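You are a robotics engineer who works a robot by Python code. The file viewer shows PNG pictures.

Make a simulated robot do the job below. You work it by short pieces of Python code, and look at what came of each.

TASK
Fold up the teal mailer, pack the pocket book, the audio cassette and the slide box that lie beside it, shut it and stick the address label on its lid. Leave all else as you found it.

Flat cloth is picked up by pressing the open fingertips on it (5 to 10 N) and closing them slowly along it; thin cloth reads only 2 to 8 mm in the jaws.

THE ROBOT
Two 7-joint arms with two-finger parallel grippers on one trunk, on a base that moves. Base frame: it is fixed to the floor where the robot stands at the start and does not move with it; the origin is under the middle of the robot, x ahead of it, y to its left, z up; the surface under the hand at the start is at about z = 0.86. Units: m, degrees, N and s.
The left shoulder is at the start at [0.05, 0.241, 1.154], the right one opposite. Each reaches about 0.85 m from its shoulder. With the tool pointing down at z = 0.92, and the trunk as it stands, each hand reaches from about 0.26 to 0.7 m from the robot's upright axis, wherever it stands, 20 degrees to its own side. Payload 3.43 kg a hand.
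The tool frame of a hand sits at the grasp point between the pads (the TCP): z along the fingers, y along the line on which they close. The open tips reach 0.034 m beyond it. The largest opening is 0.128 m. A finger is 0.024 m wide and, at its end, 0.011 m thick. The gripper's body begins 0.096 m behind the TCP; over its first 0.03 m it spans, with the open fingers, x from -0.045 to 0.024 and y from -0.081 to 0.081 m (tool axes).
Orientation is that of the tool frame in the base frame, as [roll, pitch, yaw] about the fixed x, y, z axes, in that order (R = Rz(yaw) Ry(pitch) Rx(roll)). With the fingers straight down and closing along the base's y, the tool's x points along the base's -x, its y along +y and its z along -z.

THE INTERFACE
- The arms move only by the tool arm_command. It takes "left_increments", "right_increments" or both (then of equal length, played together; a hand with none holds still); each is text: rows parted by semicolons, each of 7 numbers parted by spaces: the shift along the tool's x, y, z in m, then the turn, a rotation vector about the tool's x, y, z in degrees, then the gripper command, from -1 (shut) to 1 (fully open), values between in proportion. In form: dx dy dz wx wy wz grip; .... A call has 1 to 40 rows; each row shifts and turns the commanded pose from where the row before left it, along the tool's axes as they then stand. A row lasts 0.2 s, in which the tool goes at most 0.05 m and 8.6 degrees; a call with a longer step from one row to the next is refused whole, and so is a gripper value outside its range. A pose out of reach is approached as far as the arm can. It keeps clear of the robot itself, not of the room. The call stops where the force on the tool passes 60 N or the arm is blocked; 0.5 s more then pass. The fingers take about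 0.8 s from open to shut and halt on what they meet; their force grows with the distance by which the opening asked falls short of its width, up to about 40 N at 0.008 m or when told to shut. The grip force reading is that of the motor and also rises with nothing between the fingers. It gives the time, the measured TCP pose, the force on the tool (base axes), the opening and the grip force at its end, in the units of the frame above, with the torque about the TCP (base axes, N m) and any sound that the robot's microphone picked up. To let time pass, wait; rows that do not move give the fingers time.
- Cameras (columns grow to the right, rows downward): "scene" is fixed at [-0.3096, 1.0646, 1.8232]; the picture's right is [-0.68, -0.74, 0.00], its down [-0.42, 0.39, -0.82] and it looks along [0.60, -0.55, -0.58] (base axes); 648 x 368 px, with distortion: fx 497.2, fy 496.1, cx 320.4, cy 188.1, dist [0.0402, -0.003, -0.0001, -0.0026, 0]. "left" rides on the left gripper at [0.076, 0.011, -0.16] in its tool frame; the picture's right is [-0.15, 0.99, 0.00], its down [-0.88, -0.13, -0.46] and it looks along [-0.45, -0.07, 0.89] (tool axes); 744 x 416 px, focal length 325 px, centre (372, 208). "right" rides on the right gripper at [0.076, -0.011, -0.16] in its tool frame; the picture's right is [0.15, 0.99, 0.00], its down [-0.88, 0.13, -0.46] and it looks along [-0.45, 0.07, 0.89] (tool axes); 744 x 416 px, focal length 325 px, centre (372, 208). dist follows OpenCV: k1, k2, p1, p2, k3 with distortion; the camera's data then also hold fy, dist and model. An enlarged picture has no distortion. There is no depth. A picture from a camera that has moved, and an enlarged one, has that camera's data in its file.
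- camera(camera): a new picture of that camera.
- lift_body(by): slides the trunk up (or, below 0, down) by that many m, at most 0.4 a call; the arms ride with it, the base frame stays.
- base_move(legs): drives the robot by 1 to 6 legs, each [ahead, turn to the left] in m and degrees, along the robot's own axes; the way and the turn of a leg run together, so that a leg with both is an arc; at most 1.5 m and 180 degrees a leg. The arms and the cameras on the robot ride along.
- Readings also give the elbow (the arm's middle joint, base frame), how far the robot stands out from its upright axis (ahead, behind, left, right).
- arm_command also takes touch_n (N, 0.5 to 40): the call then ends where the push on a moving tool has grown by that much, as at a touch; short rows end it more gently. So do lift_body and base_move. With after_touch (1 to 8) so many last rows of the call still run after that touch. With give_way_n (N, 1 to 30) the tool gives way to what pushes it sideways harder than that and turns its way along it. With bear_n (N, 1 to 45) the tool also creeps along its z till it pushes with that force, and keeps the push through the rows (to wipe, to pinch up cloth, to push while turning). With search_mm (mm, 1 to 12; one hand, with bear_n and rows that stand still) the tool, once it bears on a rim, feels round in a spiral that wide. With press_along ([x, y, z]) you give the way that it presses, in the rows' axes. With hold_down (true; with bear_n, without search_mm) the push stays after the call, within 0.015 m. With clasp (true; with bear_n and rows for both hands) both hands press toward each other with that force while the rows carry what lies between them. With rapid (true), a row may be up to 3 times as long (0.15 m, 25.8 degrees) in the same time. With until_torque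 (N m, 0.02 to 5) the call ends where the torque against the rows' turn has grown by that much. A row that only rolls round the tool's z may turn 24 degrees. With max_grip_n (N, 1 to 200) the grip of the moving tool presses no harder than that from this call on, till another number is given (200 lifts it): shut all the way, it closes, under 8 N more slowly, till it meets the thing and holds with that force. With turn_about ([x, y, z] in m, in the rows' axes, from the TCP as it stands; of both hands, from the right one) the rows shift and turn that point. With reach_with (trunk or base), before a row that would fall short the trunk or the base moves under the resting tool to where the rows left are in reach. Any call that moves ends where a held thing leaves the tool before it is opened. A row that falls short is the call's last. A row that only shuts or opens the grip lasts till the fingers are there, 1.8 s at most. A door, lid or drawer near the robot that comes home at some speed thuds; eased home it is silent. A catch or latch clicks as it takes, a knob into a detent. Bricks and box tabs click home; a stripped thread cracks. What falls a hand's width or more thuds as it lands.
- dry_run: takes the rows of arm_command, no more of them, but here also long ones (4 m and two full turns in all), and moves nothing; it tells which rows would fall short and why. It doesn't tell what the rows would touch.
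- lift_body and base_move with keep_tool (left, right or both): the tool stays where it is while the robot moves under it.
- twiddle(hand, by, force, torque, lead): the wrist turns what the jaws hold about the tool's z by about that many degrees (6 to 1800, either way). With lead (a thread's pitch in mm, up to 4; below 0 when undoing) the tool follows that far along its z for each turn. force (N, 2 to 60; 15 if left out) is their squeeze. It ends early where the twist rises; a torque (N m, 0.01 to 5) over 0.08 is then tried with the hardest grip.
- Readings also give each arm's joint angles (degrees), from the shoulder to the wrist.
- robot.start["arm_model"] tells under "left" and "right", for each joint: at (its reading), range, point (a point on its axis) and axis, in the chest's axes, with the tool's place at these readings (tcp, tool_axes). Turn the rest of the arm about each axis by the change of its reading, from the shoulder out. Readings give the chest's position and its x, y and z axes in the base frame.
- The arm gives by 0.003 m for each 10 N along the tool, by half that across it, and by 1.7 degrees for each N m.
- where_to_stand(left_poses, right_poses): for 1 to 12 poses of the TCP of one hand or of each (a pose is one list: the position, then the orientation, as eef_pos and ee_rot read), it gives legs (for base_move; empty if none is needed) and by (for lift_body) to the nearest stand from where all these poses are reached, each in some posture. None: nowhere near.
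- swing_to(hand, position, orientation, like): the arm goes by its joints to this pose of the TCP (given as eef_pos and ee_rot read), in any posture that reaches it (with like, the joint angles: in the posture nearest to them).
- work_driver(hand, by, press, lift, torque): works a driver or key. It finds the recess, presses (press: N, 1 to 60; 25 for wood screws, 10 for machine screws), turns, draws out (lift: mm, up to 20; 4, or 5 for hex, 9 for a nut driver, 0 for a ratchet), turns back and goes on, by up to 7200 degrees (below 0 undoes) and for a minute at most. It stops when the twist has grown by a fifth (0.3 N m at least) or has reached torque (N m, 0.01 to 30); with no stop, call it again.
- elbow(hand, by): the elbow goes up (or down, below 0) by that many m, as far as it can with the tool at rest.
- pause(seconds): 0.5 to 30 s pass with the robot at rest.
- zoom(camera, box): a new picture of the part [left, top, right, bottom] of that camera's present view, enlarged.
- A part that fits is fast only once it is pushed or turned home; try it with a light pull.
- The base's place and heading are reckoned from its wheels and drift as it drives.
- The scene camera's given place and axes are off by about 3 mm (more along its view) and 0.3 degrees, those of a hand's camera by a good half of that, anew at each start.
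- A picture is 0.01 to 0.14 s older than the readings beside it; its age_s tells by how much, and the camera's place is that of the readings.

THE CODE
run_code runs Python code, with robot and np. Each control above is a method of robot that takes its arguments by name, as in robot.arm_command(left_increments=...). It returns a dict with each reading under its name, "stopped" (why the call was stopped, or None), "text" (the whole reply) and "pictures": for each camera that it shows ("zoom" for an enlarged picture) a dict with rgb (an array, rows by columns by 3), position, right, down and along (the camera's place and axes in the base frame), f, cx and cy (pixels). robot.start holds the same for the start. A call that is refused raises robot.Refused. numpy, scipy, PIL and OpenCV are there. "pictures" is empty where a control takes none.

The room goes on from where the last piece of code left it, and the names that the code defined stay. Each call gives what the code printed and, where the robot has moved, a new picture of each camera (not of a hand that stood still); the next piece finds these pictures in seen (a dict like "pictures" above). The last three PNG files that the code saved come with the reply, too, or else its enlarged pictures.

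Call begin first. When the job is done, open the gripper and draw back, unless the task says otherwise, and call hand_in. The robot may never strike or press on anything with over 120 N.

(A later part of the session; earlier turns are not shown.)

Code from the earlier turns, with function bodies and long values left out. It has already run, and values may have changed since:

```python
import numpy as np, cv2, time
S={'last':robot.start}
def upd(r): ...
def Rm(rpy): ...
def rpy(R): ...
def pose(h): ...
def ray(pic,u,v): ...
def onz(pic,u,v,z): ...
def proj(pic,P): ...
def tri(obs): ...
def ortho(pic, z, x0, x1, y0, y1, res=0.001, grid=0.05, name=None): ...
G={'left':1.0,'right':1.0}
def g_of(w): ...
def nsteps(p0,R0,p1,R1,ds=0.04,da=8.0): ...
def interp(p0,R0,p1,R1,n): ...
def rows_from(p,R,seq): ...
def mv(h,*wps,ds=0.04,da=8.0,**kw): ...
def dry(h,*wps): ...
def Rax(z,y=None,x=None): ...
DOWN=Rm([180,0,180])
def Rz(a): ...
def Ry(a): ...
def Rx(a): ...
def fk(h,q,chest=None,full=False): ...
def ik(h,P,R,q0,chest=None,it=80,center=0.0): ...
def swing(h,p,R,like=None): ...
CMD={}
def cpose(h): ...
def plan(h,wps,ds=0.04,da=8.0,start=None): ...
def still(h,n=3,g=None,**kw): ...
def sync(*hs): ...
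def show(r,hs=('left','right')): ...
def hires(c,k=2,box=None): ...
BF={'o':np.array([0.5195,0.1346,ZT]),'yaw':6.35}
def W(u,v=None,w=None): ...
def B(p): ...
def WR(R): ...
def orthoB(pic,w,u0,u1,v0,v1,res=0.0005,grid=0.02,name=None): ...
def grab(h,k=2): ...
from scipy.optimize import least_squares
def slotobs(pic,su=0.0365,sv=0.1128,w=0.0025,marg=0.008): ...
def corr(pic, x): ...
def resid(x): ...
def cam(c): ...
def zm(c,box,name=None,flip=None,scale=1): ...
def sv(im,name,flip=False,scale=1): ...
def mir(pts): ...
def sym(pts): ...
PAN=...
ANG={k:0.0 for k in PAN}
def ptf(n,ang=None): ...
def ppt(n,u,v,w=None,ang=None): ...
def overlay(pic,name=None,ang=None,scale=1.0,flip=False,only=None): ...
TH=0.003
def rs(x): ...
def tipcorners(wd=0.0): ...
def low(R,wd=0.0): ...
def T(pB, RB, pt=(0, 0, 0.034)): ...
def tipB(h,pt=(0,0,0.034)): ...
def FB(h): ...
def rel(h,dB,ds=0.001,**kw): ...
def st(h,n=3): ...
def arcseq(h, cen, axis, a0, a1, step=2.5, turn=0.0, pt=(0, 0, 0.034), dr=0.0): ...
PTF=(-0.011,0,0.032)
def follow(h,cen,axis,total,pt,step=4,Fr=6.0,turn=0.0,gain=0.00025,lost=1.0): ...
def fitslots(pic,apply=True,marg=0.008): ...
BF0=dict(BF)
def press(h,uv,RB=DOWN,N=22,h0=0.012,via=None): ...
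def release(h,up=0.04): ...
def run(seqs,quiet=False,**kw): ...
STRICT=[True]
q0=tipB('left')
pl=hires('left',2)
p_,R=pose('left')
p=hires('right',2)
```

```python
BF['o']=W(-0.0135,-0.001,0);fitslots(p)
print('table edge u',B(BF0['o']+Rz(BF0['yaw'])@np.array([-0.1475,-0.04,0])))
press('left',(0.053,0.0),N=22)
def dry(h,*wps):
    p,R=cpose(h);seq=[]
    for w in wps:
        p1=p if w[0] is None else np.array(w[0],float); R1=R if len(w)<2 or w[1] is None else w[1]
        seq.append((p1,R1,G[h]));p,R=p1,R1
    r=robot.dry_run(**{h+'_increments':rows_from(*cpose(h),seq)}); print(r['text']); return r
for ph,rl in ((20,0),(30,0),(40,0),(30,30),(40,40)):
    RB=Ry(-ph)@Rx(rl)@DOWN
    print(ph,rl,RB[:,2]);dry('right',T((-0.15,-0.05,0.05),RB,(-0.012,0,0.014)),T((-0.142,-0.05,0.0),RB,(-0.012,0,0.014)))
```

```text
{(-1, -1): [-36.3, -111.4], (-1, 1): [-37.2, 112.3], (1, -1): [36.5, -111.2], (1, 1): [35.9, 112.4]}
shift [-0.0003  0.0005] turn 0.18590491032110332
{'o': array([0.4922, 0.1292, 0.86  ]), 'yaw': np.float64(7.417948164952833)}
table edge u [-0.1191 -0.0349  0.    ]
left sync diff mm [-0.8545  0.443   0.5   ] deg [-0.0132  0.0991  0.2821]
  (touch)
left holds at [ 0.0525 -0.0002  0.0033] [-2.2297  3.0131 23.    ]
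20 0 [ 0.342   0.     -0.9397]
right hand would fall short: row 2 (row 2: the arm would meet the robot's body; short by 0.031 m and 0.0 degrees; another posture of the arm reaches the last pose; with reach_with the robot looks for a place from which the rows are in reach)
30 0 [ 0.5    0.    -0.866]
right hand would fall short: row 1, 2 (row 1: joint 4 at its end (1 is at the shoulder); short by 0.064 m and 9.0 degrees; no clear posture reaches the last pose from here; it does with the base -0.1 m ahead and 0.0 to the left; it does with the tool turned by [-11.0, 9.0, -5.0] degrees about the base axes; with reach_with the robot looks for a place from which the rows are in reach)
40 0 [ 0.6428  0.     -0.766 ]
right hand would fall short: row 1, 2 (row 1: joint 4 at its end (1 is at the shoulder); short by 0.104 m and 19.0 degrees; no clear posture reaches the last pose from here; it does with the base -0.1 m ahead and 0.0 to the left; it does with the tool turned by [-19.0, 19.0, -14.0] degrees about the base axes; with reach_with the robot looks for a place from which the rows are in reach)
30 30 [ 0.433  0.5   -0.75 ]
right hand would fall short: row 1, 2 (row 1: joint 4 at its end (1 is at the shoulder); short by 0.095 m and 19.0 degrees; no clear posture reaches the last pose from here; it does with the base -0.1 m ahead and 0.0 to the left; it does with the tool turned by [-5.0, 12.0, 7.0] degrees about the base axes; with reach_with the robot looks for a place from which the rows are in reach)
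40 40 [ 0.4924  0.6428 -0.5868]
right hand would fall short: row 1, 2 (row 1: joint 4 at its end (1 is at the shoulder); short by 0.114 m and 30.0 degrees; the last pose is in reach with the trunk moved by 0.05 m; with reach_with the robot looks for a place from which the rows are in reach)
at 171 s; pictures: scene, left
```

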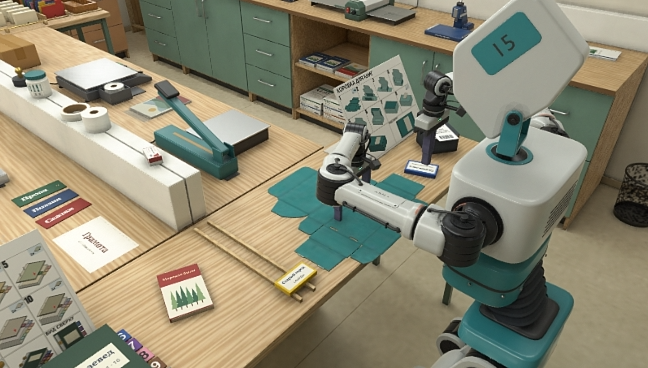

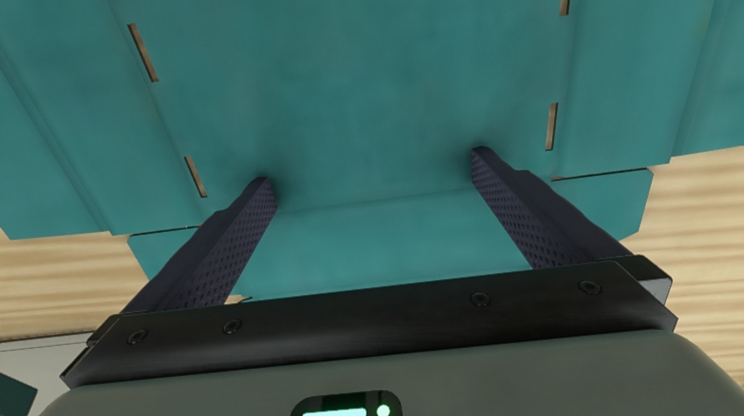

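```python
release('left',0.05)
def base(legs):
    r=upd(robot.base_move(legs=legs));CMD['left']=CMD['right']=None
    print(r['stopped'],r['robot x, y, heading']);sync('left','right');return r
base([[-0.13,0]])
r=run({'left':plan('left',[T((-0.03,0.12,0.12),DOWN)]),'right':plan('right',[T((-0.05,-0.13,0.14),DOWN)])},quiet=True);sync('left','right')
p=hires('right',2);fitslots(p)
for ph,rl in ((30,0),(40,0),(50,0)):
    RB=Ry(-ph)@Rx(rl)@DOWN
    print(ph,rl,RB[:,2]);dry('right',T((-0.15,-0.05,0.05),RB,(-0.012,0,0.014)),T((-0.142,-0.05,0.0),RB,(-0.012,0,0.014)))
```

```text
None [-0.0857, 0.071, 5.9]
left sync diff mm [-0.5 -0.2 -0.3] deg [0. 0. 0.]
right sync diff mm [-2.1 -0.8  0.1] deg [0. 0. 0.]
left sync diff mm [ 2.5436 -0.2368 -0.4   ] deg [ 0.0263 -0.1983  0.2821]
right sync diff mm [ 1.4996 -1.847  -2.4   ] deg [-0.0256  0.1984 -0.1179]
{(-1, -1): [-37.5, -112.7], (-1, 1): [-37.5, 111.7], (1, 1): [35.5, 111.7]}
shift [-0.001  -0.0004] turn -0.019720361322611204
{'o': array([0.4912, 0.1286, 0.86  ]), 'yaw': np.float64(7.398227803630221)}
30 0 [ 0.5    0.    -0.866]
every row is in reach
40 0 [ 0.6428  0.     -0.766 ]
every row is in reach
50 0 [ 0.766   0.     -0.6428]
every row is in reach
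at 180 s; pictures: scene, right, left, 260_zoom.png, 261_zoom.png, 262_zoom.png
```

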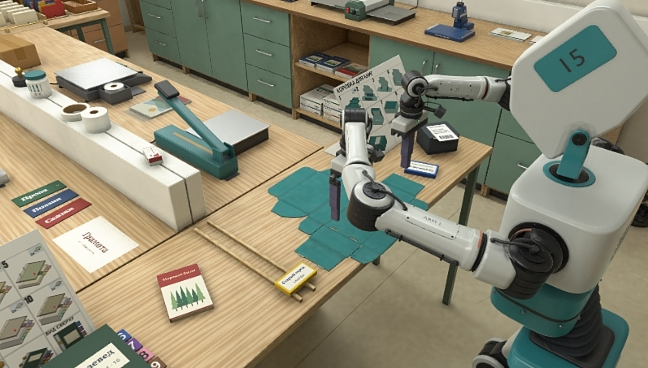

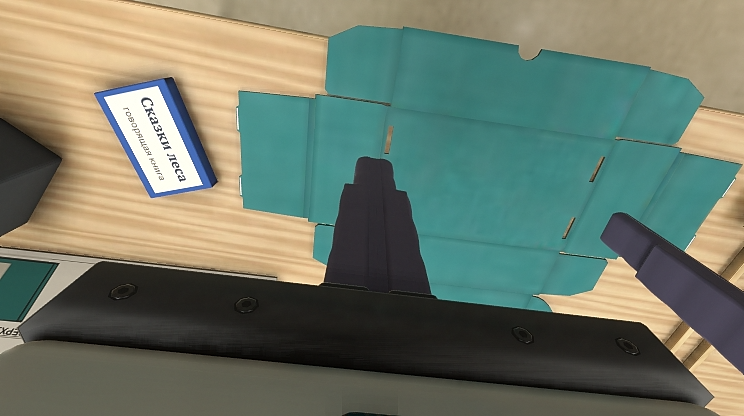

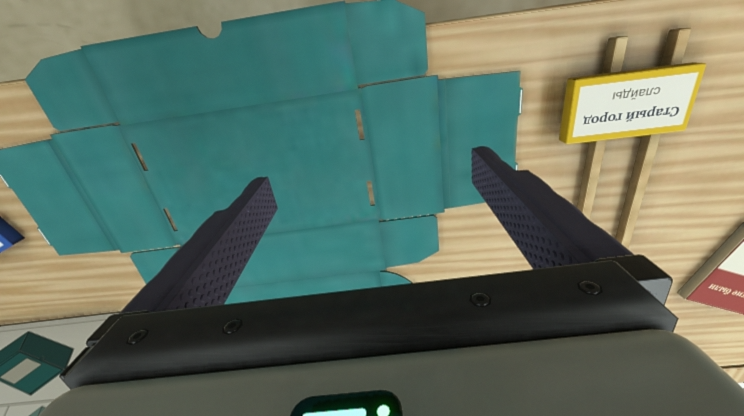

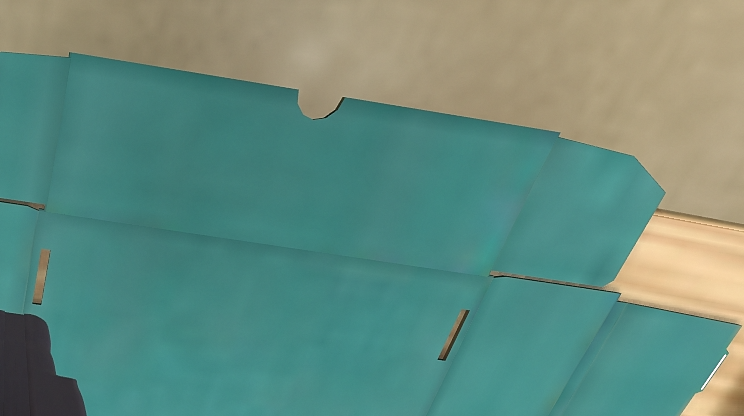

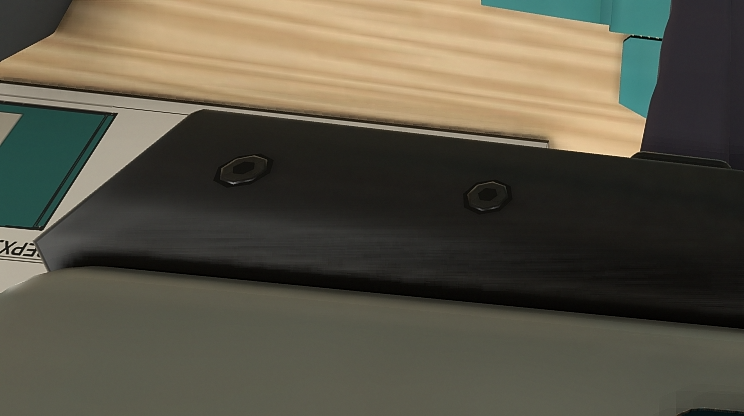

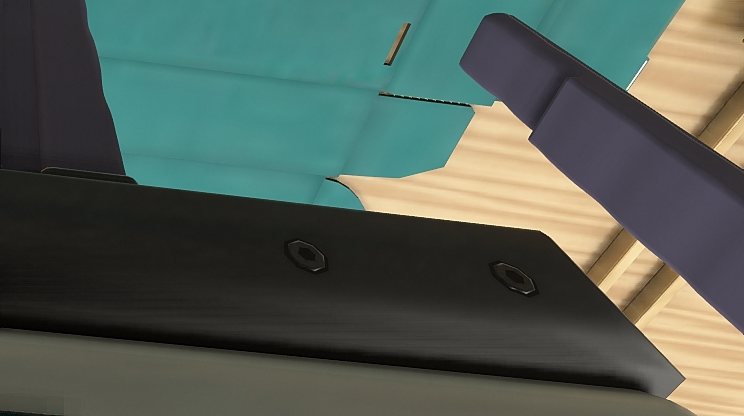

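```python
def dummy(): sv(np.zeros((8,8,3),np.uint8),'z.png')
RB=Ry(-50)@DOWN;PT=(-0.012,0,0.019)
mv('right',T((-0.14,-0.10,0.10),Ry(-25)@DOWN),T((-0.18,-0.035,0.04),RB,PT),quiet=True)
press('left',(0.048,0.0),N=22,via=[T((0.03,0.02,0.05),DOWN)])
mv('right',T((-0.17,-0.035,-0.008),RB,PT),T((-0.139,-0.035,-0.008),RB,PT),ds=0.01,quiet=True);sync('right');st('right')
HF=np.array([-0.0695,-0.035,0.0015])
def eF(a): a=np.radians(a);return np.array([-np.cos(a),0,np.sin(a)]),np.array([np.sin(a),0,np.cos(a)])
prev=-4
for a in (0,5,10,20,30,40):
    wps=[T(HF+eF(x)[0]*0.0685-eF(x)[1]*0.0015,RB,PT) for x in np.linspace(prev,a,5)[1:]]
    r=mv('right',*wps,*[wps[-1]]*3,quiet=True);prev=a
    F=FB('right');print(a,'Ft %.1f Fr %.1f'%(-F@eF(a)[1],F@eF(a)[0]),'left',FB('left').round(1))
    if r['stopped'] or np.linalg.norm(F)>15: break
```

```text
t=183.2 stop=None
 left p=[0.5255, 0.1437, 0.9257] r=[180.0, -0.2, -173.0] F=[-0.2, -0.1, -0.3] T=[0.04, 0.01, 0.0] w=0.1280 gf=0.1 q=[  91  -17  -94   10  -86   91 -152] 
  >> left hand out of reach, approached as far as the arm can: row 6 (row 6: the arm is stretched; short by 0.02 m and 0.0 degrees)
Traceback (most recent call last):
  File "code28", line 5, in <module>
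    press('left',(0.048,0.0),N=22,via=[T((0.03,0.02,0.05),DOWN)])
    ~~~~~^^^^^^^^^^^^^^^^^^^^^^^^^^^^^^^^^^^^^^^^^^^^^^^^^^^^^^^^
  File "code25", line 7, in press
    mv(h,*wps,quiet=True);sync(h)
    ~~^^^^^^^^^^^^^^^^^^^
  File "code3", line 44, in mv
    return run({h:plan(h,wps,ds,da)},**kw)
  File "code25", line 33, in run
    if oor and STRICT[0]: raise RuntimeError('out of reach')
                          ^^^^^^^^^^^^^^^^^^^^^^^^^^^^^^^^^^
RuntimeError: out of reach
at 183 s; pictures: scene, right, left
```

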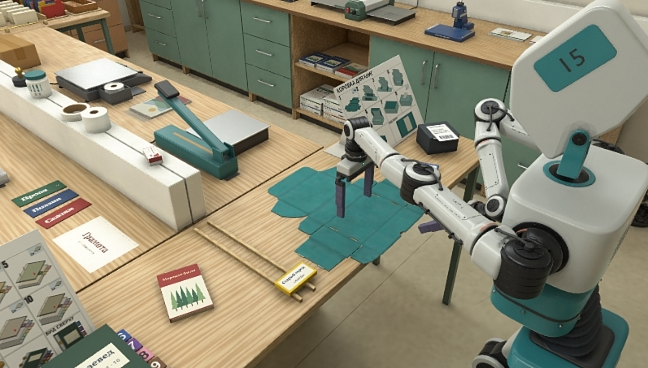

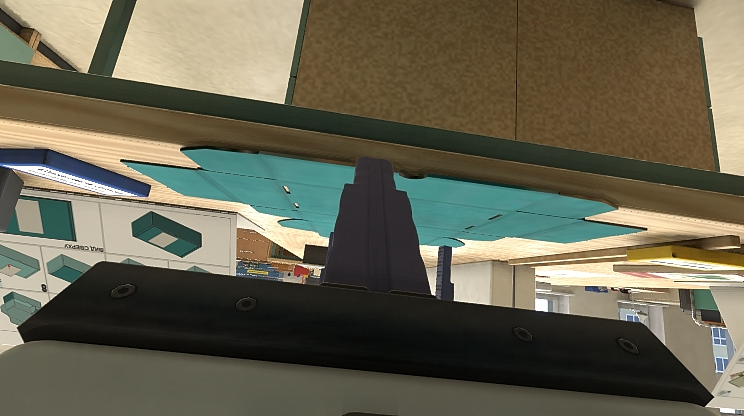

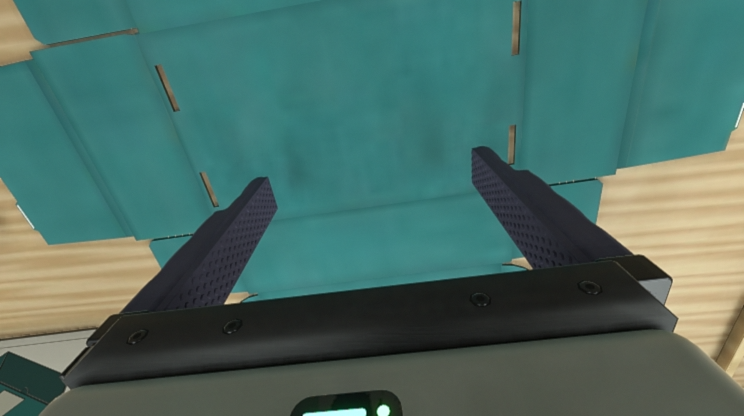

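```python
sync('left')
press('left',(0.022,0.035),N=22)
mv('right',T((-0.17,-0.035,-0.008),RB,PT),T((-0.139,-0.035,-0.008),RB,PT),ds=0.01,quiet=True);sync('right');st('right')
HF=np.array([-0.0695,-0.035,0.0015])
def eF(a): a=np.radians(a);return np.array([-np.cos(a),0,np.sin(a)]),np.array([np.sin(a),0,np.cos(a)])
prev=-4
for a in (0,5,10,20,30,40):
    wps=[T(HF+eF(x)[0]*0.0685-eF(x)[1]*0.0015,RB,PT) for x in np.linspace(prev,a,5)[1:]]
    r=mv('right',*wps,*[wps[-1]]*3,quiet=True);prev=a
    F=FB('right');print(a,'Ft %.1f Fr %.1f'%(-F@eF(a)[1],F@eF(a)[0]),'left',FB('left').round(1))
    if r['stopped'] or np.linalg.norm(F)>15: break
```

```text
left sync diff mm [ 0.5  0.  -0.5] deg [ 0.0122 -0.0993 -0.    ]
left sync diff mm [-0.4257  0.0186  1.7   ] deg [-0.2508  0.3703  0.3025]
  (touch)
left holds at [0.0219 0.0365 0.0035] [-1.7297  1.4347 23.7   ]
right sync diff mm [-0.7966  3.1344  0.1796] deg [ 0.2037 -0.0749 -0.0682]
right tip [-0.1356 -0.0317 -0.0265] F [ 0.4 -0.2  0.1] T [0.03, -0.03, 0.0] w 0.0
0 Ft 0.6 Fr 0.0 left [-1.8  1.3 22.8]
5 Ft 1.7 Fr 1.6 left [-0.9  1.5 23. ]
10 Ft 2.9 Fr 1.2 left [-2.1  1.6 22.1]
20 Ft 4.3 Fr 1.4 left [-1.7  0.8 22.9]
30 Ft 4.8 Fr 0.6 left [-2.7  0.8 22.4]
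40 Ft 3.8 Fr 1.2 left [-2.1  0.6 21.8]
at 204 s; pictures: scene, right, left
```

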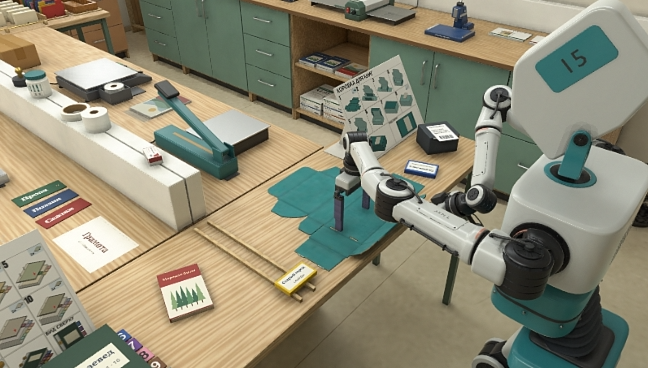

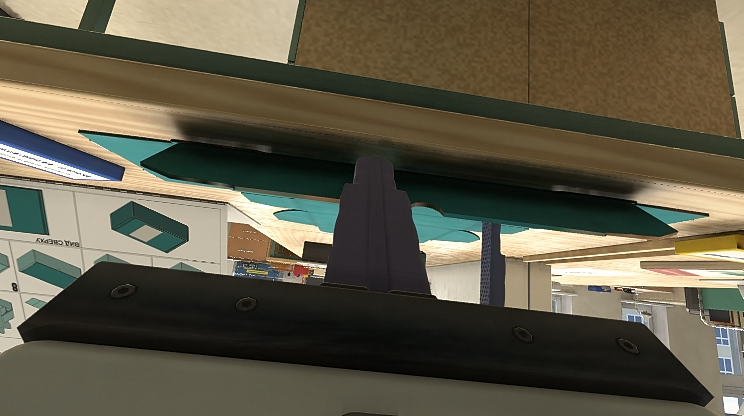

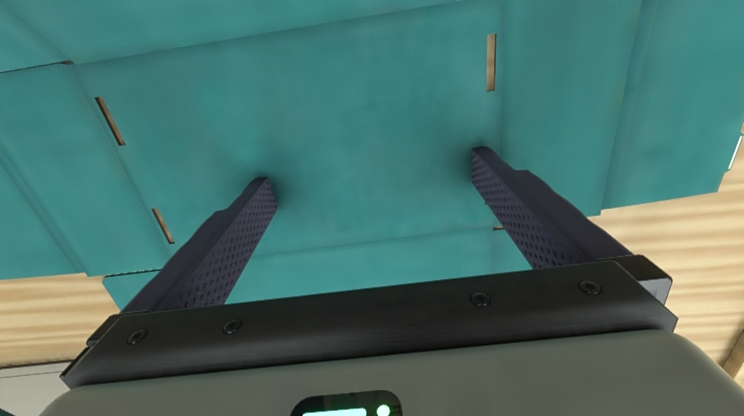

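```python
PT2=(-0.012,0,0.034)
def pushF(a0,a1,r=0.054,step=10,RB=RB):
    prev=a0
    for a in np.linspace(a0,a1,int(np.ceil(abs(a1-a0)/step))+1)[1:]:
        wps=[T(HF+eF(x)[0]*r-eF(x)[1]*0.0015,RB,PT2) for x in np.linspace(prev,a,4)[1:]]
        rr=mv('right',*wps,*[wps[-1]]*3,quiet=True);prev=a
        F=FB('right');print('%.0f'%a,'Ft %.1f Fr %.1f'%(-F@eF(a)[1],F@eF(a)[0]),'left',FB('left').round(1))
        if rr['stopped'] or np.linalg.norm(F)>18: break
pushF(40,100)
pushF(100,60,step=8)
p=hires('right',2);ANG['F']=80;overlay(p,'a.png',flip=True,only=['F','eFL','eFR','floor'])
```

```text
50 Ft 4.6 Fr 0.1 left [-1.4  0.5 21.8]
60 Ft 4.5 Fr -1.0 left [-0.2 -0.3 21.8]
70 Ft 4.9 Fr -0.8 left [-1.3  0.8 22.5]
80 Ft 5.4 Fr -0.1 left [-0.5 -0.1 21.6]
90 Ft 3.3 Fr 0.0 left [-1.6 -0.1 22. ]
100 Ft 3.8 Fr -0.2 left [-1.3  0.1 21.8]
92 Ft 1.8 Fr 1.1 left [ 0.2  0.1 22.6]
84 Ft 1.3 Fr -0.3 left [-1.   0.2 22.7]
76 Ft 0.2 Fr 0.1 left [-0.8 -0.9 22. ]
68 Ft -0.2 Fr -0.2 left [-1.4 -0.  22.4]
60 Ft 0.3 Fr 0.3 left [-0.8  0.6 21.4]
at 219 s; pictures: scene, right, a.png
```

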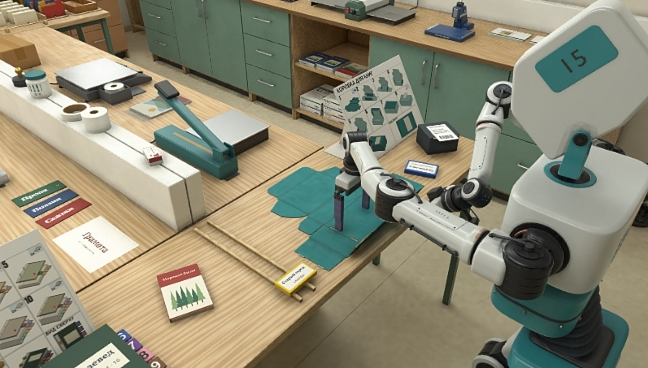

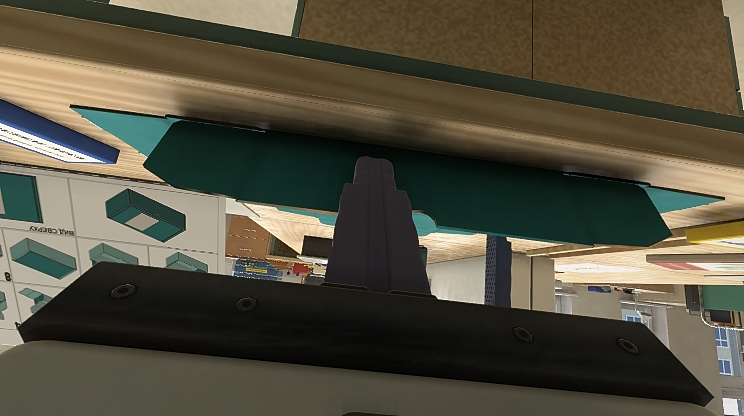

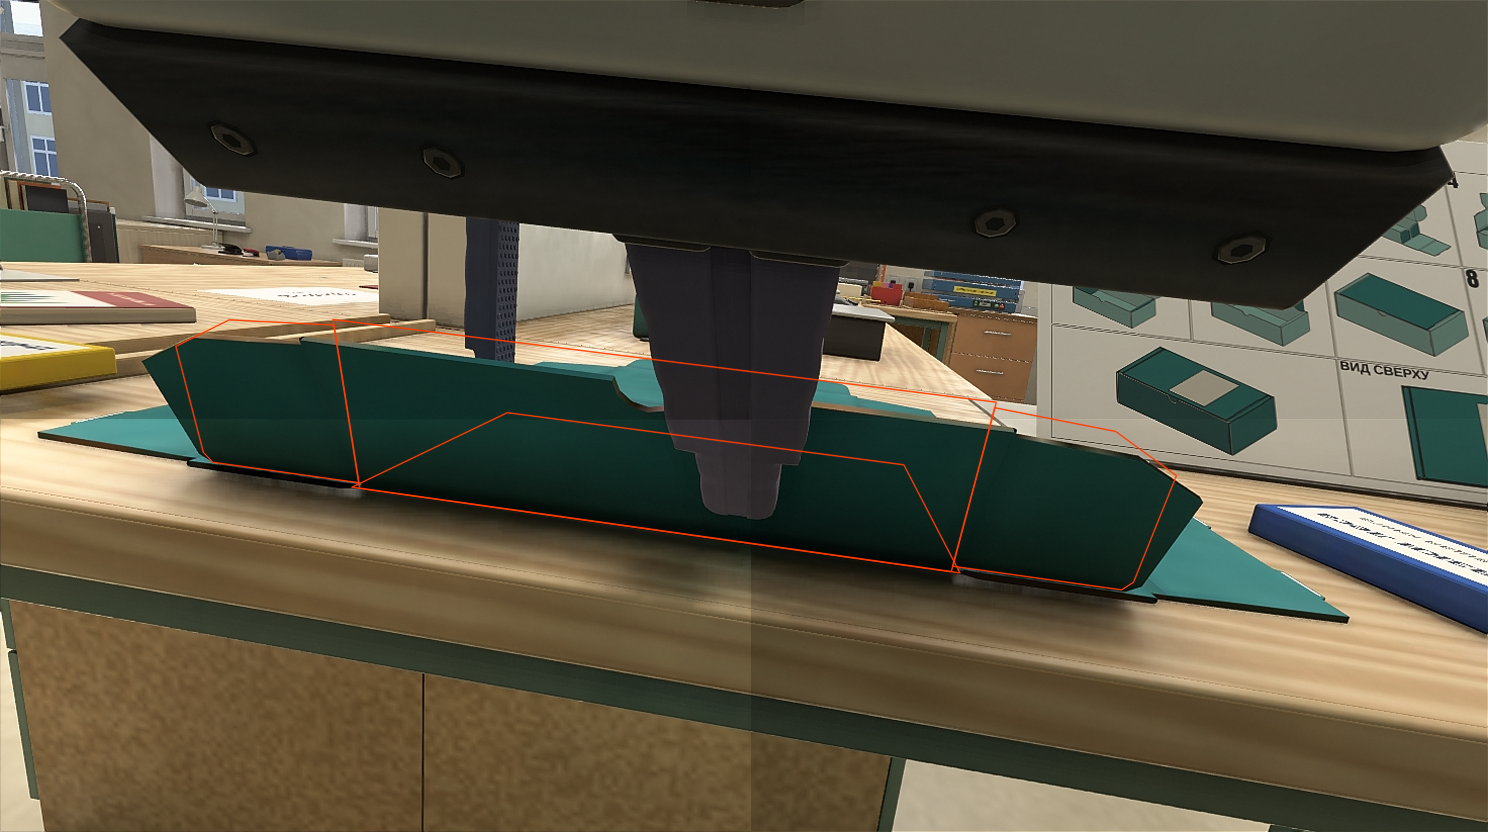

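```python
def fitang(pic,names,obs,flip=False,scale=1.0,apply=True):
    H,Wd=pic['rgb'].shape[:2]
    def f(x):
        a=dict(ANG);a.update(dict(zip(names,x)));r=[]
        for n,uv,px in obs:
            q=np.array(px,float)/scale
            if flip: q=np.array([Wd,H])-q
            r+=list(proj(pic,W(ppt(n,uv[0],uv[1],None,a)))[0]-q)
        return np.array(r)
    s=least_squares(f,[ANG[n] for n in names]);print(dict(zip(names,s.x.round(1))),'res',s.fun.round(1))
    if apply: ANG.update(dict(zip(names,s.x)))
fitang(p,['F'],[('F',(-0.138,0.1158),(303,340)),('F',(-0.138,-0.1158),(1014,432))],True)
pushF(60,100,step=40)
pushF(100,132,step=8)
pushF(132,68,step=16)
ANG['F']=90
p=cam('right');overlay(p,'a.png',flip=True,only=['F','eFL','eFR','floor'],scale=1.5)
```

```text
{'F': np.float64(65.3)} res [5.  0.9 5.4 2.7]
100 Ft 3.1 Fr -1.7 left [-0.1  0.2 22.3]
108 Ft 3.4 Fr -2.2 left [-0.6  0.1 21.9]
116 Ft 2.6 Fr -2.1 left [-1.9  0.2 21.5]
124 Ft 4.7 Fr -1.1 left [-0.6 -0.4 21.5]
132 Ft 4.9 Fr -2.4 left [ 0.   0.2 20.4]
116 Ft 2.5 Fr -0.2 left [-1.3  0.8 21.3]
100 Ft 0.9 Fr 1.3 left [-1.  -0.5 21.9]
84 Ft -0.5 Fr -0.2 left [-1.7  1.2 22.6]
68 Ft 0.6 Fr -0.2 left [-0.1  0.  21.8]
at 231 s; pictures: scene, right, a.png
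```

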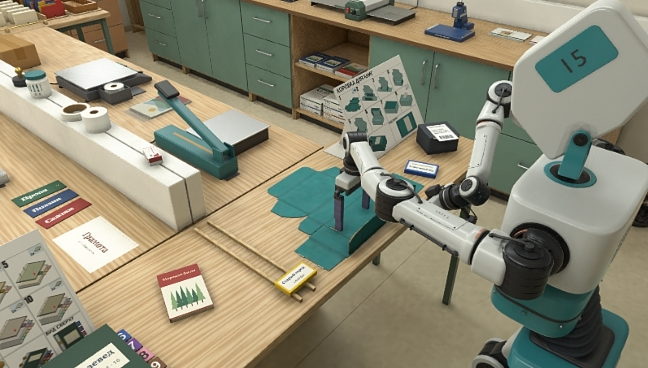

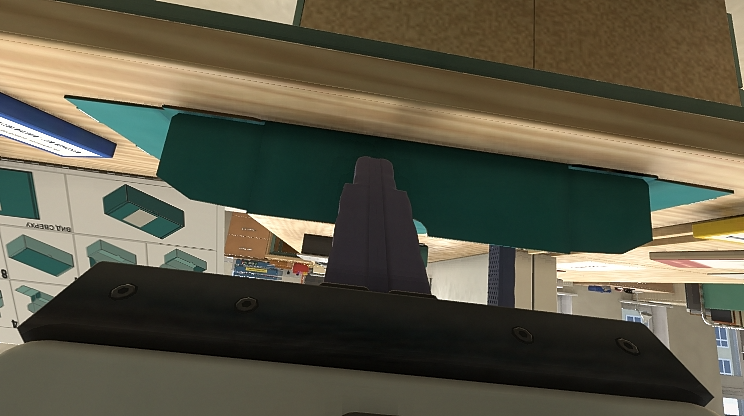

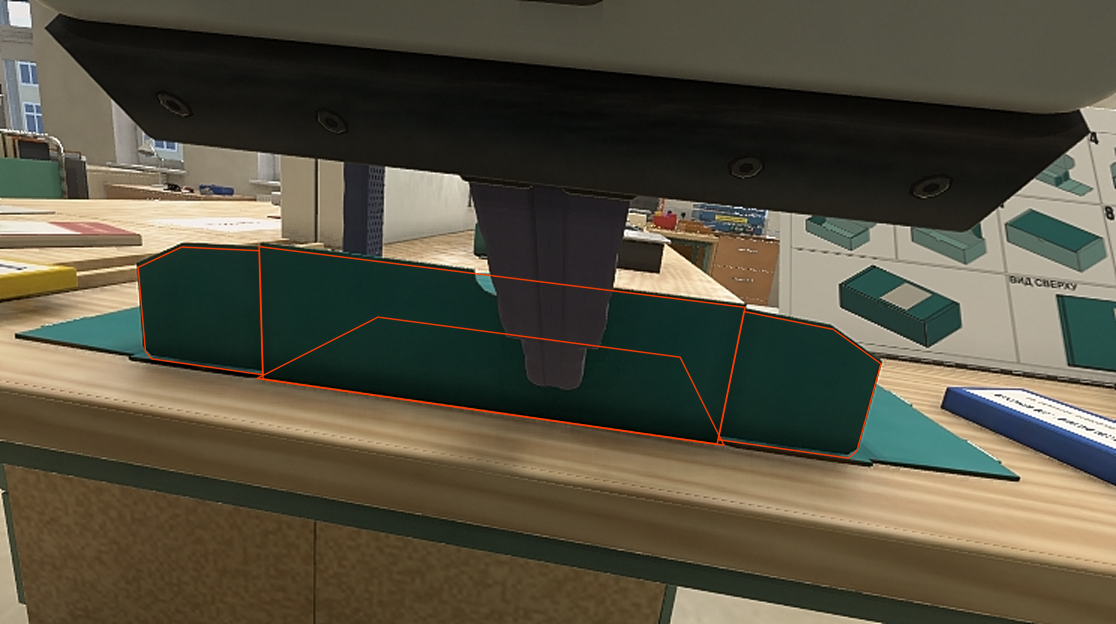

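```python
mv('right',T((-0.15,-0.06,0.10),Ry(-40)@DOWN),T((-0.12,-0.20,0.17),DOWN),quiet=True)
release('left',0.10)
mv('left',T((-0.10,0.18,0.17),DOWN),quiet=True)
r=base([[0.155,0]]);print(r['chest position'],B(r['chest position']),r['stands out'])
mv('right',T((-0.02,-0.10,0.15),DOWN),quiet=True);sync('right')
p=hires('right',2);fitslots(p);overlay(p,'a.png',flip=True,scale=0.8)
FLIP=Rz(180)@DOWN
dry('right',T((0.0,0,0.10),Ry(-37)@DOWN),T((0.0,0,0.01),Ry(-37)@DOWN))
dry('left',T((0.21,0.17,0.10),Rx(-8)@DOWN),T((0.21,0.16,0.0),Rx(-8)@DOWN),T((0.21,0.16,0.05),Rx(-60)@DOWN))
```

```text
None [0.0682, 0.0864, 5.9]
left sync diff mm [-2.1  0.5 -0.6] deg [0. 0. 0.]
right sync diff mm [-2.9  2.1  1.1] deg [0. 0. 0.]
[0.0694, 0.0856, 1.1528] [-0.4238  0.0116  0.2928] [0.522, 0.28, 0.474, 0.497]
right sync diff mm [-0.5586 -1.3971  1.6   ] deg [-0.      0.      0.0018]
{(-1, -1): [-35.5, -111.3], (-1, 1): [-36.7, 112.5], (1, 1): [36.0, 112.7]}
shift [0.0002 0.0007] turn 0.27211325566216243
{'o': array([0.4914, 0.1294, 0.86  ]), 'yaw': np.float64(7.670341059292384)}
every row is in reach
left hand would fall short: row 3 (row 3: joint 7 at its end (1 is at the shoulder); short by 0.011 m and 14.0 degrees; another posture of the arm reaches the last pose; with reach_with the robot looks for a place from which the rows are in reach)
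at 245 s; pictures: scene, right, left, a.png
```

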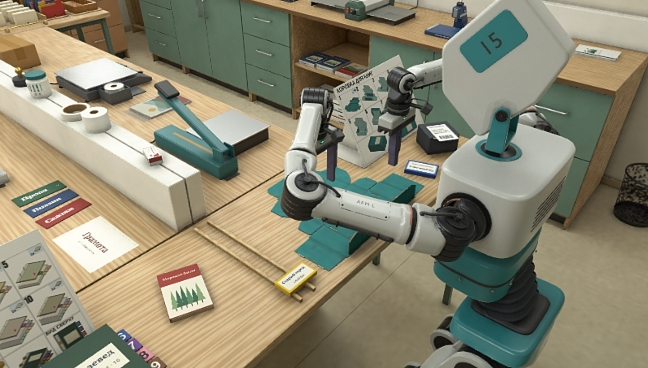

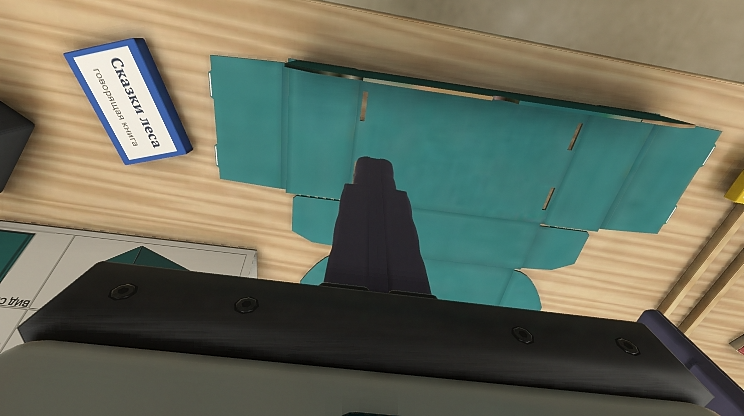

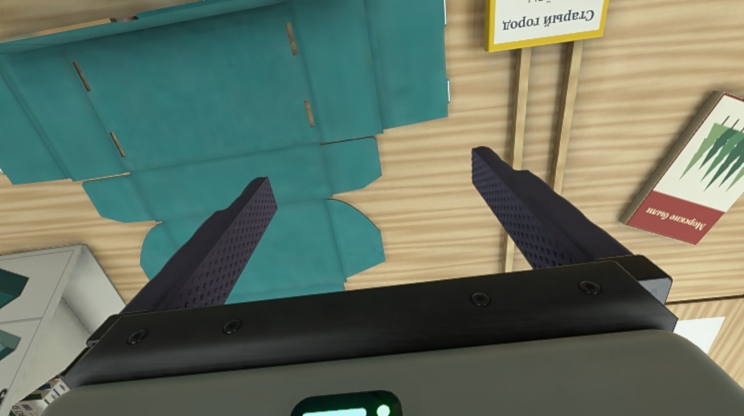

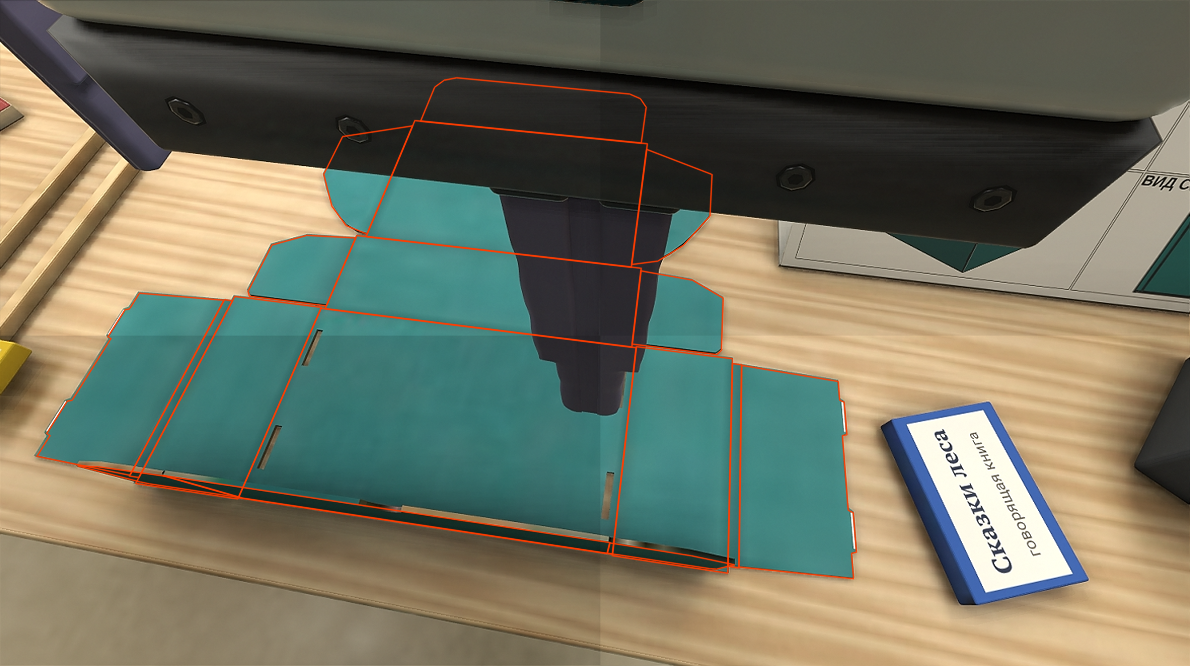

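```python
from matplotlib.path import Path as MPath
```

```text
Traceback (most recent call last):
  File "code33", line 2, in <module>
    from matplotlib.path import Path as MPath
ModuleNotFoundError: No module named 'matplotlib'
at 245 s; pictures: none, as the robot has not moved
```

```python
SAMP={}
for n,(_,_,_,pl) in PAN.items():
    pl=np.array(pl,np.float32);pts=[]
    for a,b in zip(pl,np.roll(pl,-1,0)):
        k=max(1,int(np.linalg.norm(b-a)/0.003));pts+=[a+(b-a)*i/k for i in range(k)]
    for u in np.arange(pl[:,0].min(),pl[:,0].max(),0.005):
        for v in np.arange(pl[:,1].min(),pl[:,1].max(),0.005):
            if cv2.pointPolygonTest(pl*1000,(float(u*1000),float(v*1000)),False)>0: pts.append(np.array([u,v]))
    SAMP[n]=np.c_[np.array(pts),np.full(len(pts),TH/2)]
def toolboxes(h,wd):
    a=wd/2;cy=0.011 if h=='left' else -0.011
    return {'tip+':([-0.012,a,-0.011],[0.012,a+0.011,0.034]),'tip-':([-0.012,-a-0.011,-0.011],[0.012,-a,0.034]),
     'fin+':([-0.015,a,-0.096],[0.015,a+0.016,-0.011]),'fin-':([-0.015,-a-0.016,-0.096],[0.015,-a,-0.011]),
     'body':([-0.045,-0.081,-0.165],[0.026,0.081,-0.096]),'wrist':([-0.048,-0.048,-0.285],[0.048,0.048,-0.165]),
     'cam':([0.03,cy-0.022,-0.2],[0.108,cy+0.022,-0.145])}
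def clear(h,P,R,wd,ang=None,thr=0.008):
    pB=B(P);RB=Rz(-BF['yaw'])@R;out={}
    bx=toolboxes(h,wd)
    for n in PAN:
        Rp,t=ptf(n,ang);Q=((SAMP[n]@Rp.T+t)-pB)@RB
        for k,(lo,hi) in bx.items():
            c=(np.array(lo)+hi)/2;hw=(np.array(hi)-lo)/2;d=np.abs(Q-c)-hw
            dist=(np.linalg.norm(np.maximum(d,0),axis=1)+np.minimum(d.max(1),0)).min()-TH/2
            if dist<thr: out[k+'/'+n]=round(dist*1000,1)
    for k,(lo,hi) in bx.items():
        cs=np.array([[x,y,z] for x in (lo[0],hi[0]) for y in (lo[1],hi[1]) for z in (lo[2],hi[2])])@RB.T+pB
        if cs[:,2].min()<thr+0.008: out[k+'/table']=round(cs[:,2].min()*1000,1)
    return {k:float(v) for k,v in out.items()}
def eK(a): a=np.radians(a);return np.array([np.cos(a),0,np.sin(a)]),np.array([-np.sin(a),0,np.cos(a)])
VH=np.array([0,1.,0])
def forkK(th,r=0.082,vt=0.092,off=0.0):
    gam=np.interp(th,[0,20,100,135],[0,0,35,38]);lam=np.interp(th,[0,15,55,135],[12,12,3,0]);wd=np.interp(th,[0,15,50,135],[0.128,0.128,0.03,0.03])
    e,n=eK(th);g,l=np.radians(gam),np.radians(lam)
    back=np.cos(l)*(np.cos(g)*VH+np.sin(g)*e)+np.sin(l)*n
    RB=Rax(-back,y=n);rr=np.interp(th,[0,20,100],[r,r,0.066])
    P,R=T(np.array([0.0695,vt,0.0015])+rr*e-n*(0.0015+off),RB,(0,-wd/2,0.034))
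    return P,R,wd
q=np.array([110,40,-95,80,-80,90,40.])
for th in (9,15,25,35,45,55,70,85,100,115,132):
    P,R,wd=forkK(th);a=dict(ANG);a['K']=th
    q,e1,e2=ik('left',P,R,q)
    print(th,q.round(0),'%.4f %.1f'%(e1,e2),'elbow',B(fk('left',q,full=True)[2][3]).round(2),clear('left',P,R,wd,a))
for th in (120,126,132):
    a=dict(ANG);a['K']=th;print(th,clear('right',*T((0.001,0,0.01),Ry(-35)@DOWN),0.128,a))
```

```text
9 [ 60.  42. -67.  66. -30.  64. -12.] 0.0000 0.0 elbow [-0.15  0.44  0.18] {'tip-/K': -0.5, 'tip-/lid': -3.4, 'tip-/eKL': 2.0, 'fin-/eKL': 0.6, 'tip-/dL': -6.8, 'fin-/dL': -6.0, 'tip-/table': 0.3, 'fin-/table': 4.3}
15 [ 58.  45. -66.  72. -31.  61. -16.] 0.0000 0.0 elbow [-0.16  0.45  0.18] {'tip-/K': -0.5, 'tip-/lid': -3.4, 'tip-/eKL': 2.0, 'fin-/eKL': 0.6, 'tip-/dL': -6.8, 'fin-/dL': -6.0, 'tip-/table': 7.8, 'fin-/table': 11.3}
25 [ 55.  45. -63.  72. -31.  63. -28.] 0.0000 0.0 elbow [-0.17  0.45  0.17] {'tip-/K': -1.2, 'tip-/lid': -2.8, 'tip-/eKL': 1.9, 'fin-/eKL': 1.4, 'tip-/dL': -6.5, 'fin-/dL': -6.6, 'body/table': 9.8}
35 [ 55.  44. -61.  69. -32.  68. -38.] 0.0000 0.0 elbow [-0.16  0.45  0.16] {'tip-/K': -1.8, 'tip-/lid': -2.3, 'tip-/eKL': 1.6, 'fin-/eKL': 3.0, 'tip-/dL': -5.3, 'fin-/dL': -7.0, 'body/table': 6.1}
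45 [ 55.  42. -61.  66. -35.  73. -48.] 0.0000 0.0 elbow [-0.16  0.44  0.16] {'tip-/K': -1.7, 'tip-/lid': -1.7, 'tip-/eKL': 1.3, 'fin-/eKL': 4.7, 'tip-/dL': -3.9, 'fin-/dL': -5.5, 'body/table': 8.6}
55 [ 57.  42. -60.  67. -38.  75. -55.] 0.0000 0.0 elbow [-0.15  0.44  0.17] {'tip-/K': -1.1, 'tip-/lid': -1.0, 'tip-/eKL': 1.0, 'fin-/eKL': 6.3, 'tip-/dL': -2.3, 'fin-/dL': -3.4}
70 [ 57.  48. -60.  79. -45.  69. -61.] 0.0000 0.0 elbow [-0.17  0.46  0.18] {'tip-/K': -0.9, 'tip-/lid': -0.9, 'tip-/eKL': 0.6, 'tip-/dL': -1.9, 'fin-/dL': -3.2}
85 [ 57.  54. -61.  93. -53.  61. -64.] 0.0000 0.0 elbow [-0.19  0.49  0.19] {'tip-/K': -0.7, 'tip-/lid': -0.8, 'tip-/eKL': 0.3, 'tip-/dL': -1.5, 'fin-/dL': -2.9}
100 [ 56.  61. -62. 108. -66.  50. -64.] 0.0000 0.0 elbow [-0.22  0.51  0.21] {'tip-/K': -0.5, 'tip-/lid': -0.6, 'tip-/eKL': 0.1, 'tip-/dL': -1.0, 'fin-/dL': -2.3}
115 [ 51.  67. -63. 119. -76.  37. -69.] 0.0000 0.0 elbow [-0.25  0.53  0.21] {'tip-/K': -0.3, 'tip-/lid': -0.4, 'tip-/eKL': 0.6, 'tip-/dL': -0.6, 'fin-/dL': -1.3}
132 [ 43.  72. -66. 128. -96.  19. -69.] 0.0000 0.0 elbow [-0.28  0.54  0.22] {'tip-/K': -0.0, 'tip-/lid': -0.1, 'tip-/eKL': 1.1, 'tip-/dL': -0.1, 'fin-/dL': -0.2}
120 {'tip+/floor': 0.3, 'tip-/floor': 0.3, 'fin+/F': 6.8, 'fin-/F': 6.8, 'tip+/table': 3.1, 'tip-/table': 3.1}
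126 {'tip+/floor': 0.3, 'tip-/floor': 0.3, 'fin+/F': 6.8, 'fin-/F': 6.8, 'body/lid': 1.2, 'body/tuck': 0.5, 'wrist/tuck': -2.9, 'tip+/table': 3.1, 'tip-/table': 3.1}
132 {'tip+/floor': 0.3, 'tip-/floor': 0.3, 'fin+/F': 6.8, 'fin-/F': 6.8, 'body/lid': -20.1, 'body/tuck': -22.5, 'wrist/tuck': -20.8, 'tip+/table': 3.1, 'tip-/table': 3.1}
at 245 s; pictures: none, as the robot has not moved
```

```python
def forkK(th,r=0.082,vt=0.092,off=0.0):
    gam=np.interp(th,[0,20,100,135],[0,0,35,38]);lam=np.interp(th,[0,25,60,135],[12,12,3,0]);wd=np.interp(th,[0,25,65,135],[0.128,0.128,0.03,0.03])
    e,n=eK(th);g,l=np.radians(gam),np.radians(lam)
    back=np.cos(l)*(np.cos(g)*VH+np.sin(g)*e)+np.sin(l)*n
    RB=Rax(-back,y=n);rr=np.interp(th,[0,20,100],[r,r,0.066])
    P,R=T(np.array([0.0695,vt,0.0015])+rr*e-n*(0.0015+off),RB,(0,-wd/2,0.034))
    return P,R,wd
def dB(*d): return Rz(BF['yaw'])@np.array(d,float)
P,R,wd=forkK(12)
mv('left',T((0.05,0.26,0.12),Rz(60)@DOWN),T((0.08,0.26,0.12),Rz(120)@DOWN),T((0.10,0.24,0.12),Rx(-30)@FLIP),(P+dB(0,0.12,0.06),R),(P+dB(0,0.12,0.01),R));sync('left')
RG=Ry(2)@Rz(-90)@DOWN
mv('right',(*T((-0.06,-0.06,0.12),Rz(-45)@DOWN),g_of(0.04)),T((-0.065,-0.03,0.09),RG));sync('right')
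p=hires('right',2);overlay(p,'a.png',scale=0.8)
```

```text
t=252.2 stop=None
 left p=[0.595, 0.3775, 0.9559] r=[101.9, -11.8, 7.6] F=[0.1, 0.6, 0.0] T=[0.04, -0.02, -0.04] w=0.1280 gf=0.1 q=[ 66  51 -76  56 -20  79 -22] 
left sync diff mm [0.1706 0.1569 0.8705] deg [ 0.0439  0.4095 -0.0499]
t=255.8 stop=None
 right p=[0.432, 0.0921, 0.9824] r=[-178.0, 0.1, 97.4] F=[0.0, 0.1, 0.4] T=[-0.01, -0.01, -0.04] w=0.0399 gf=0.2 q=[ 122   17 -112  109  -62   71  -10] 
right sync diff mm [-0.1284  0.9713 -1.5793] deg [-0.0991 -0.0131 -0.2703]
at 256 s; pictures: scene, right, left, a.png
```

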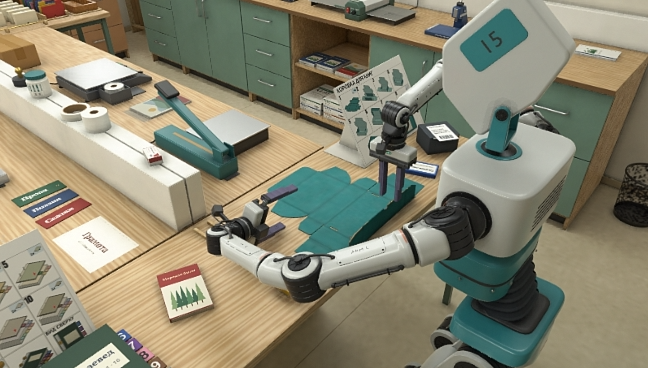

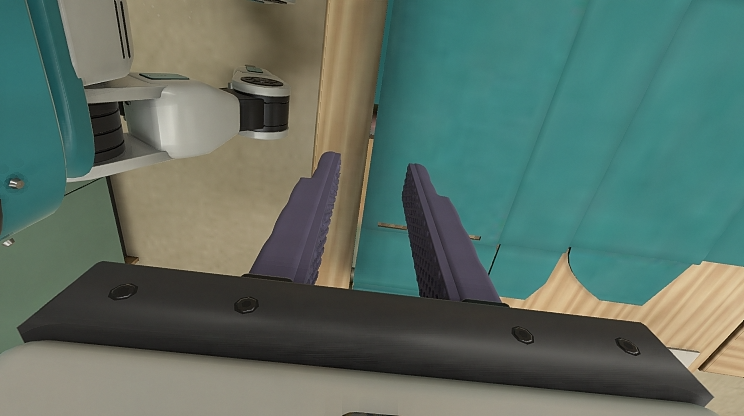

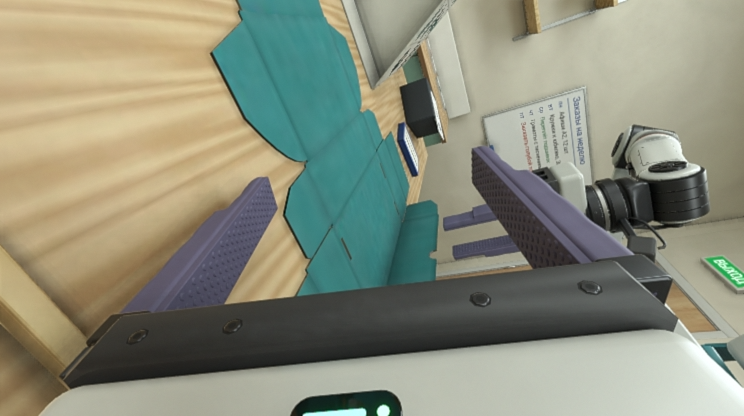

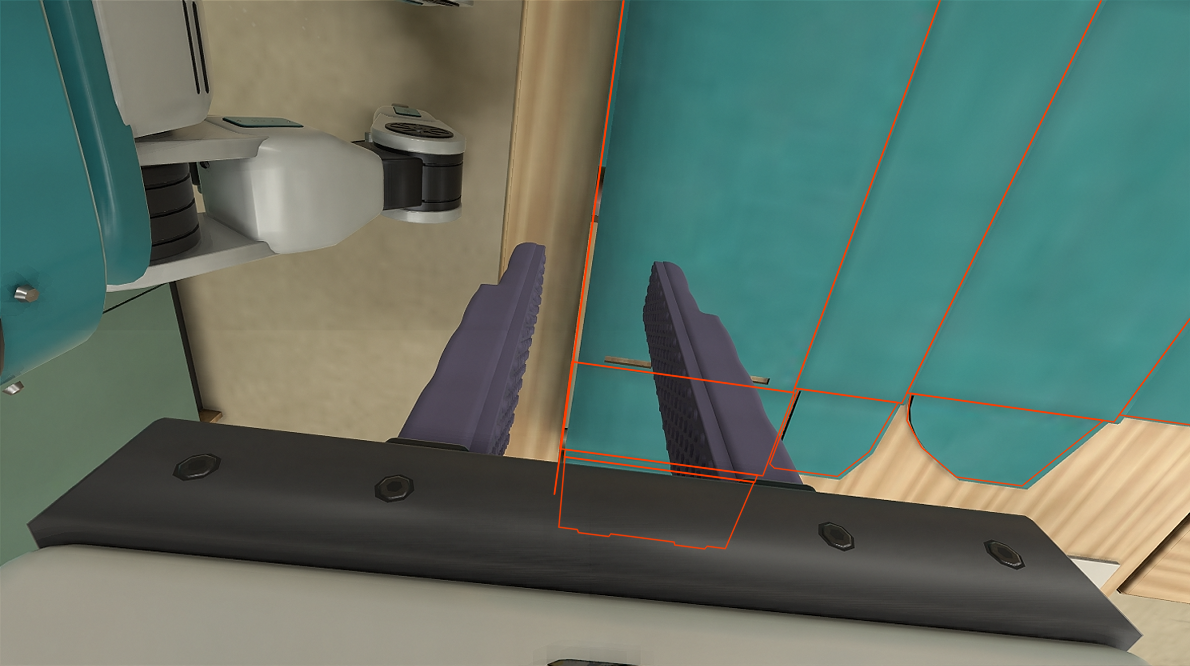

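```python
print('left elbow',B(S['last']['left_elbow']))
RG=Ry(1)@Rz(-90)@DOWN
mv('right',T((-0.0685,-0.03,0.08),RG),T((-0.069,-0.03,0.028),RG),ds=0.015,quiet=True)
still('right',6,g=-1,max_grip_n=25)
GR0=cpose('right')
def rigid(pr,cenB,Rb,tB=(0,0,0)):
    Rw=Rz(BF['yaw'])@Rb@Rz(-BF['yaw']);c=W(cenB)
    return (Rw@(pr[0]-c)+c+dB(*tB),Rw@pr[1])
def tiltpose(f): return rigid(GR0,(0.33,-0.1,0),Ry(10*f)@Rx(5*f))
r=mv('right',*[tiltpose(f) for f in np.linspace(0.1,1,10)]);st('right')
p=cam('left');sv(np.rot90(p['rgb'],1),'a.png')
```

```text
left elbow [-0.1656  0.475   0.2124]
t=260.6 stop=None
 right p=[0.4282, 0.0904, 0.9214] r=[-179.2, -0.1, 97.8] F=[0.5, 0.0, 0.8] T=[0.0, -0.04, -0.02] w=0.0025 gf=24.3 q=[ 118   15 -117  112  -69   63   -6] 
t=262.9 stop=None
 right p=[0.4466, 0.0869, 0.9968] r=[-169.1, -4.9, 97.2] F=[-0.4, -0.2, -0.8] T=[-0.04, 0.0, 0.04] w=0.0025 gf=25.0 q=[ 118   21 -110  101  -53   76  -22] 
right tip [-0.0563 -0.0333  0.1033] F [-0.  -0.1 -1.4] T [-0.04, -0.03, -0.03] w 0.0025
at 264 s; pictures: scene, right, a.png
```

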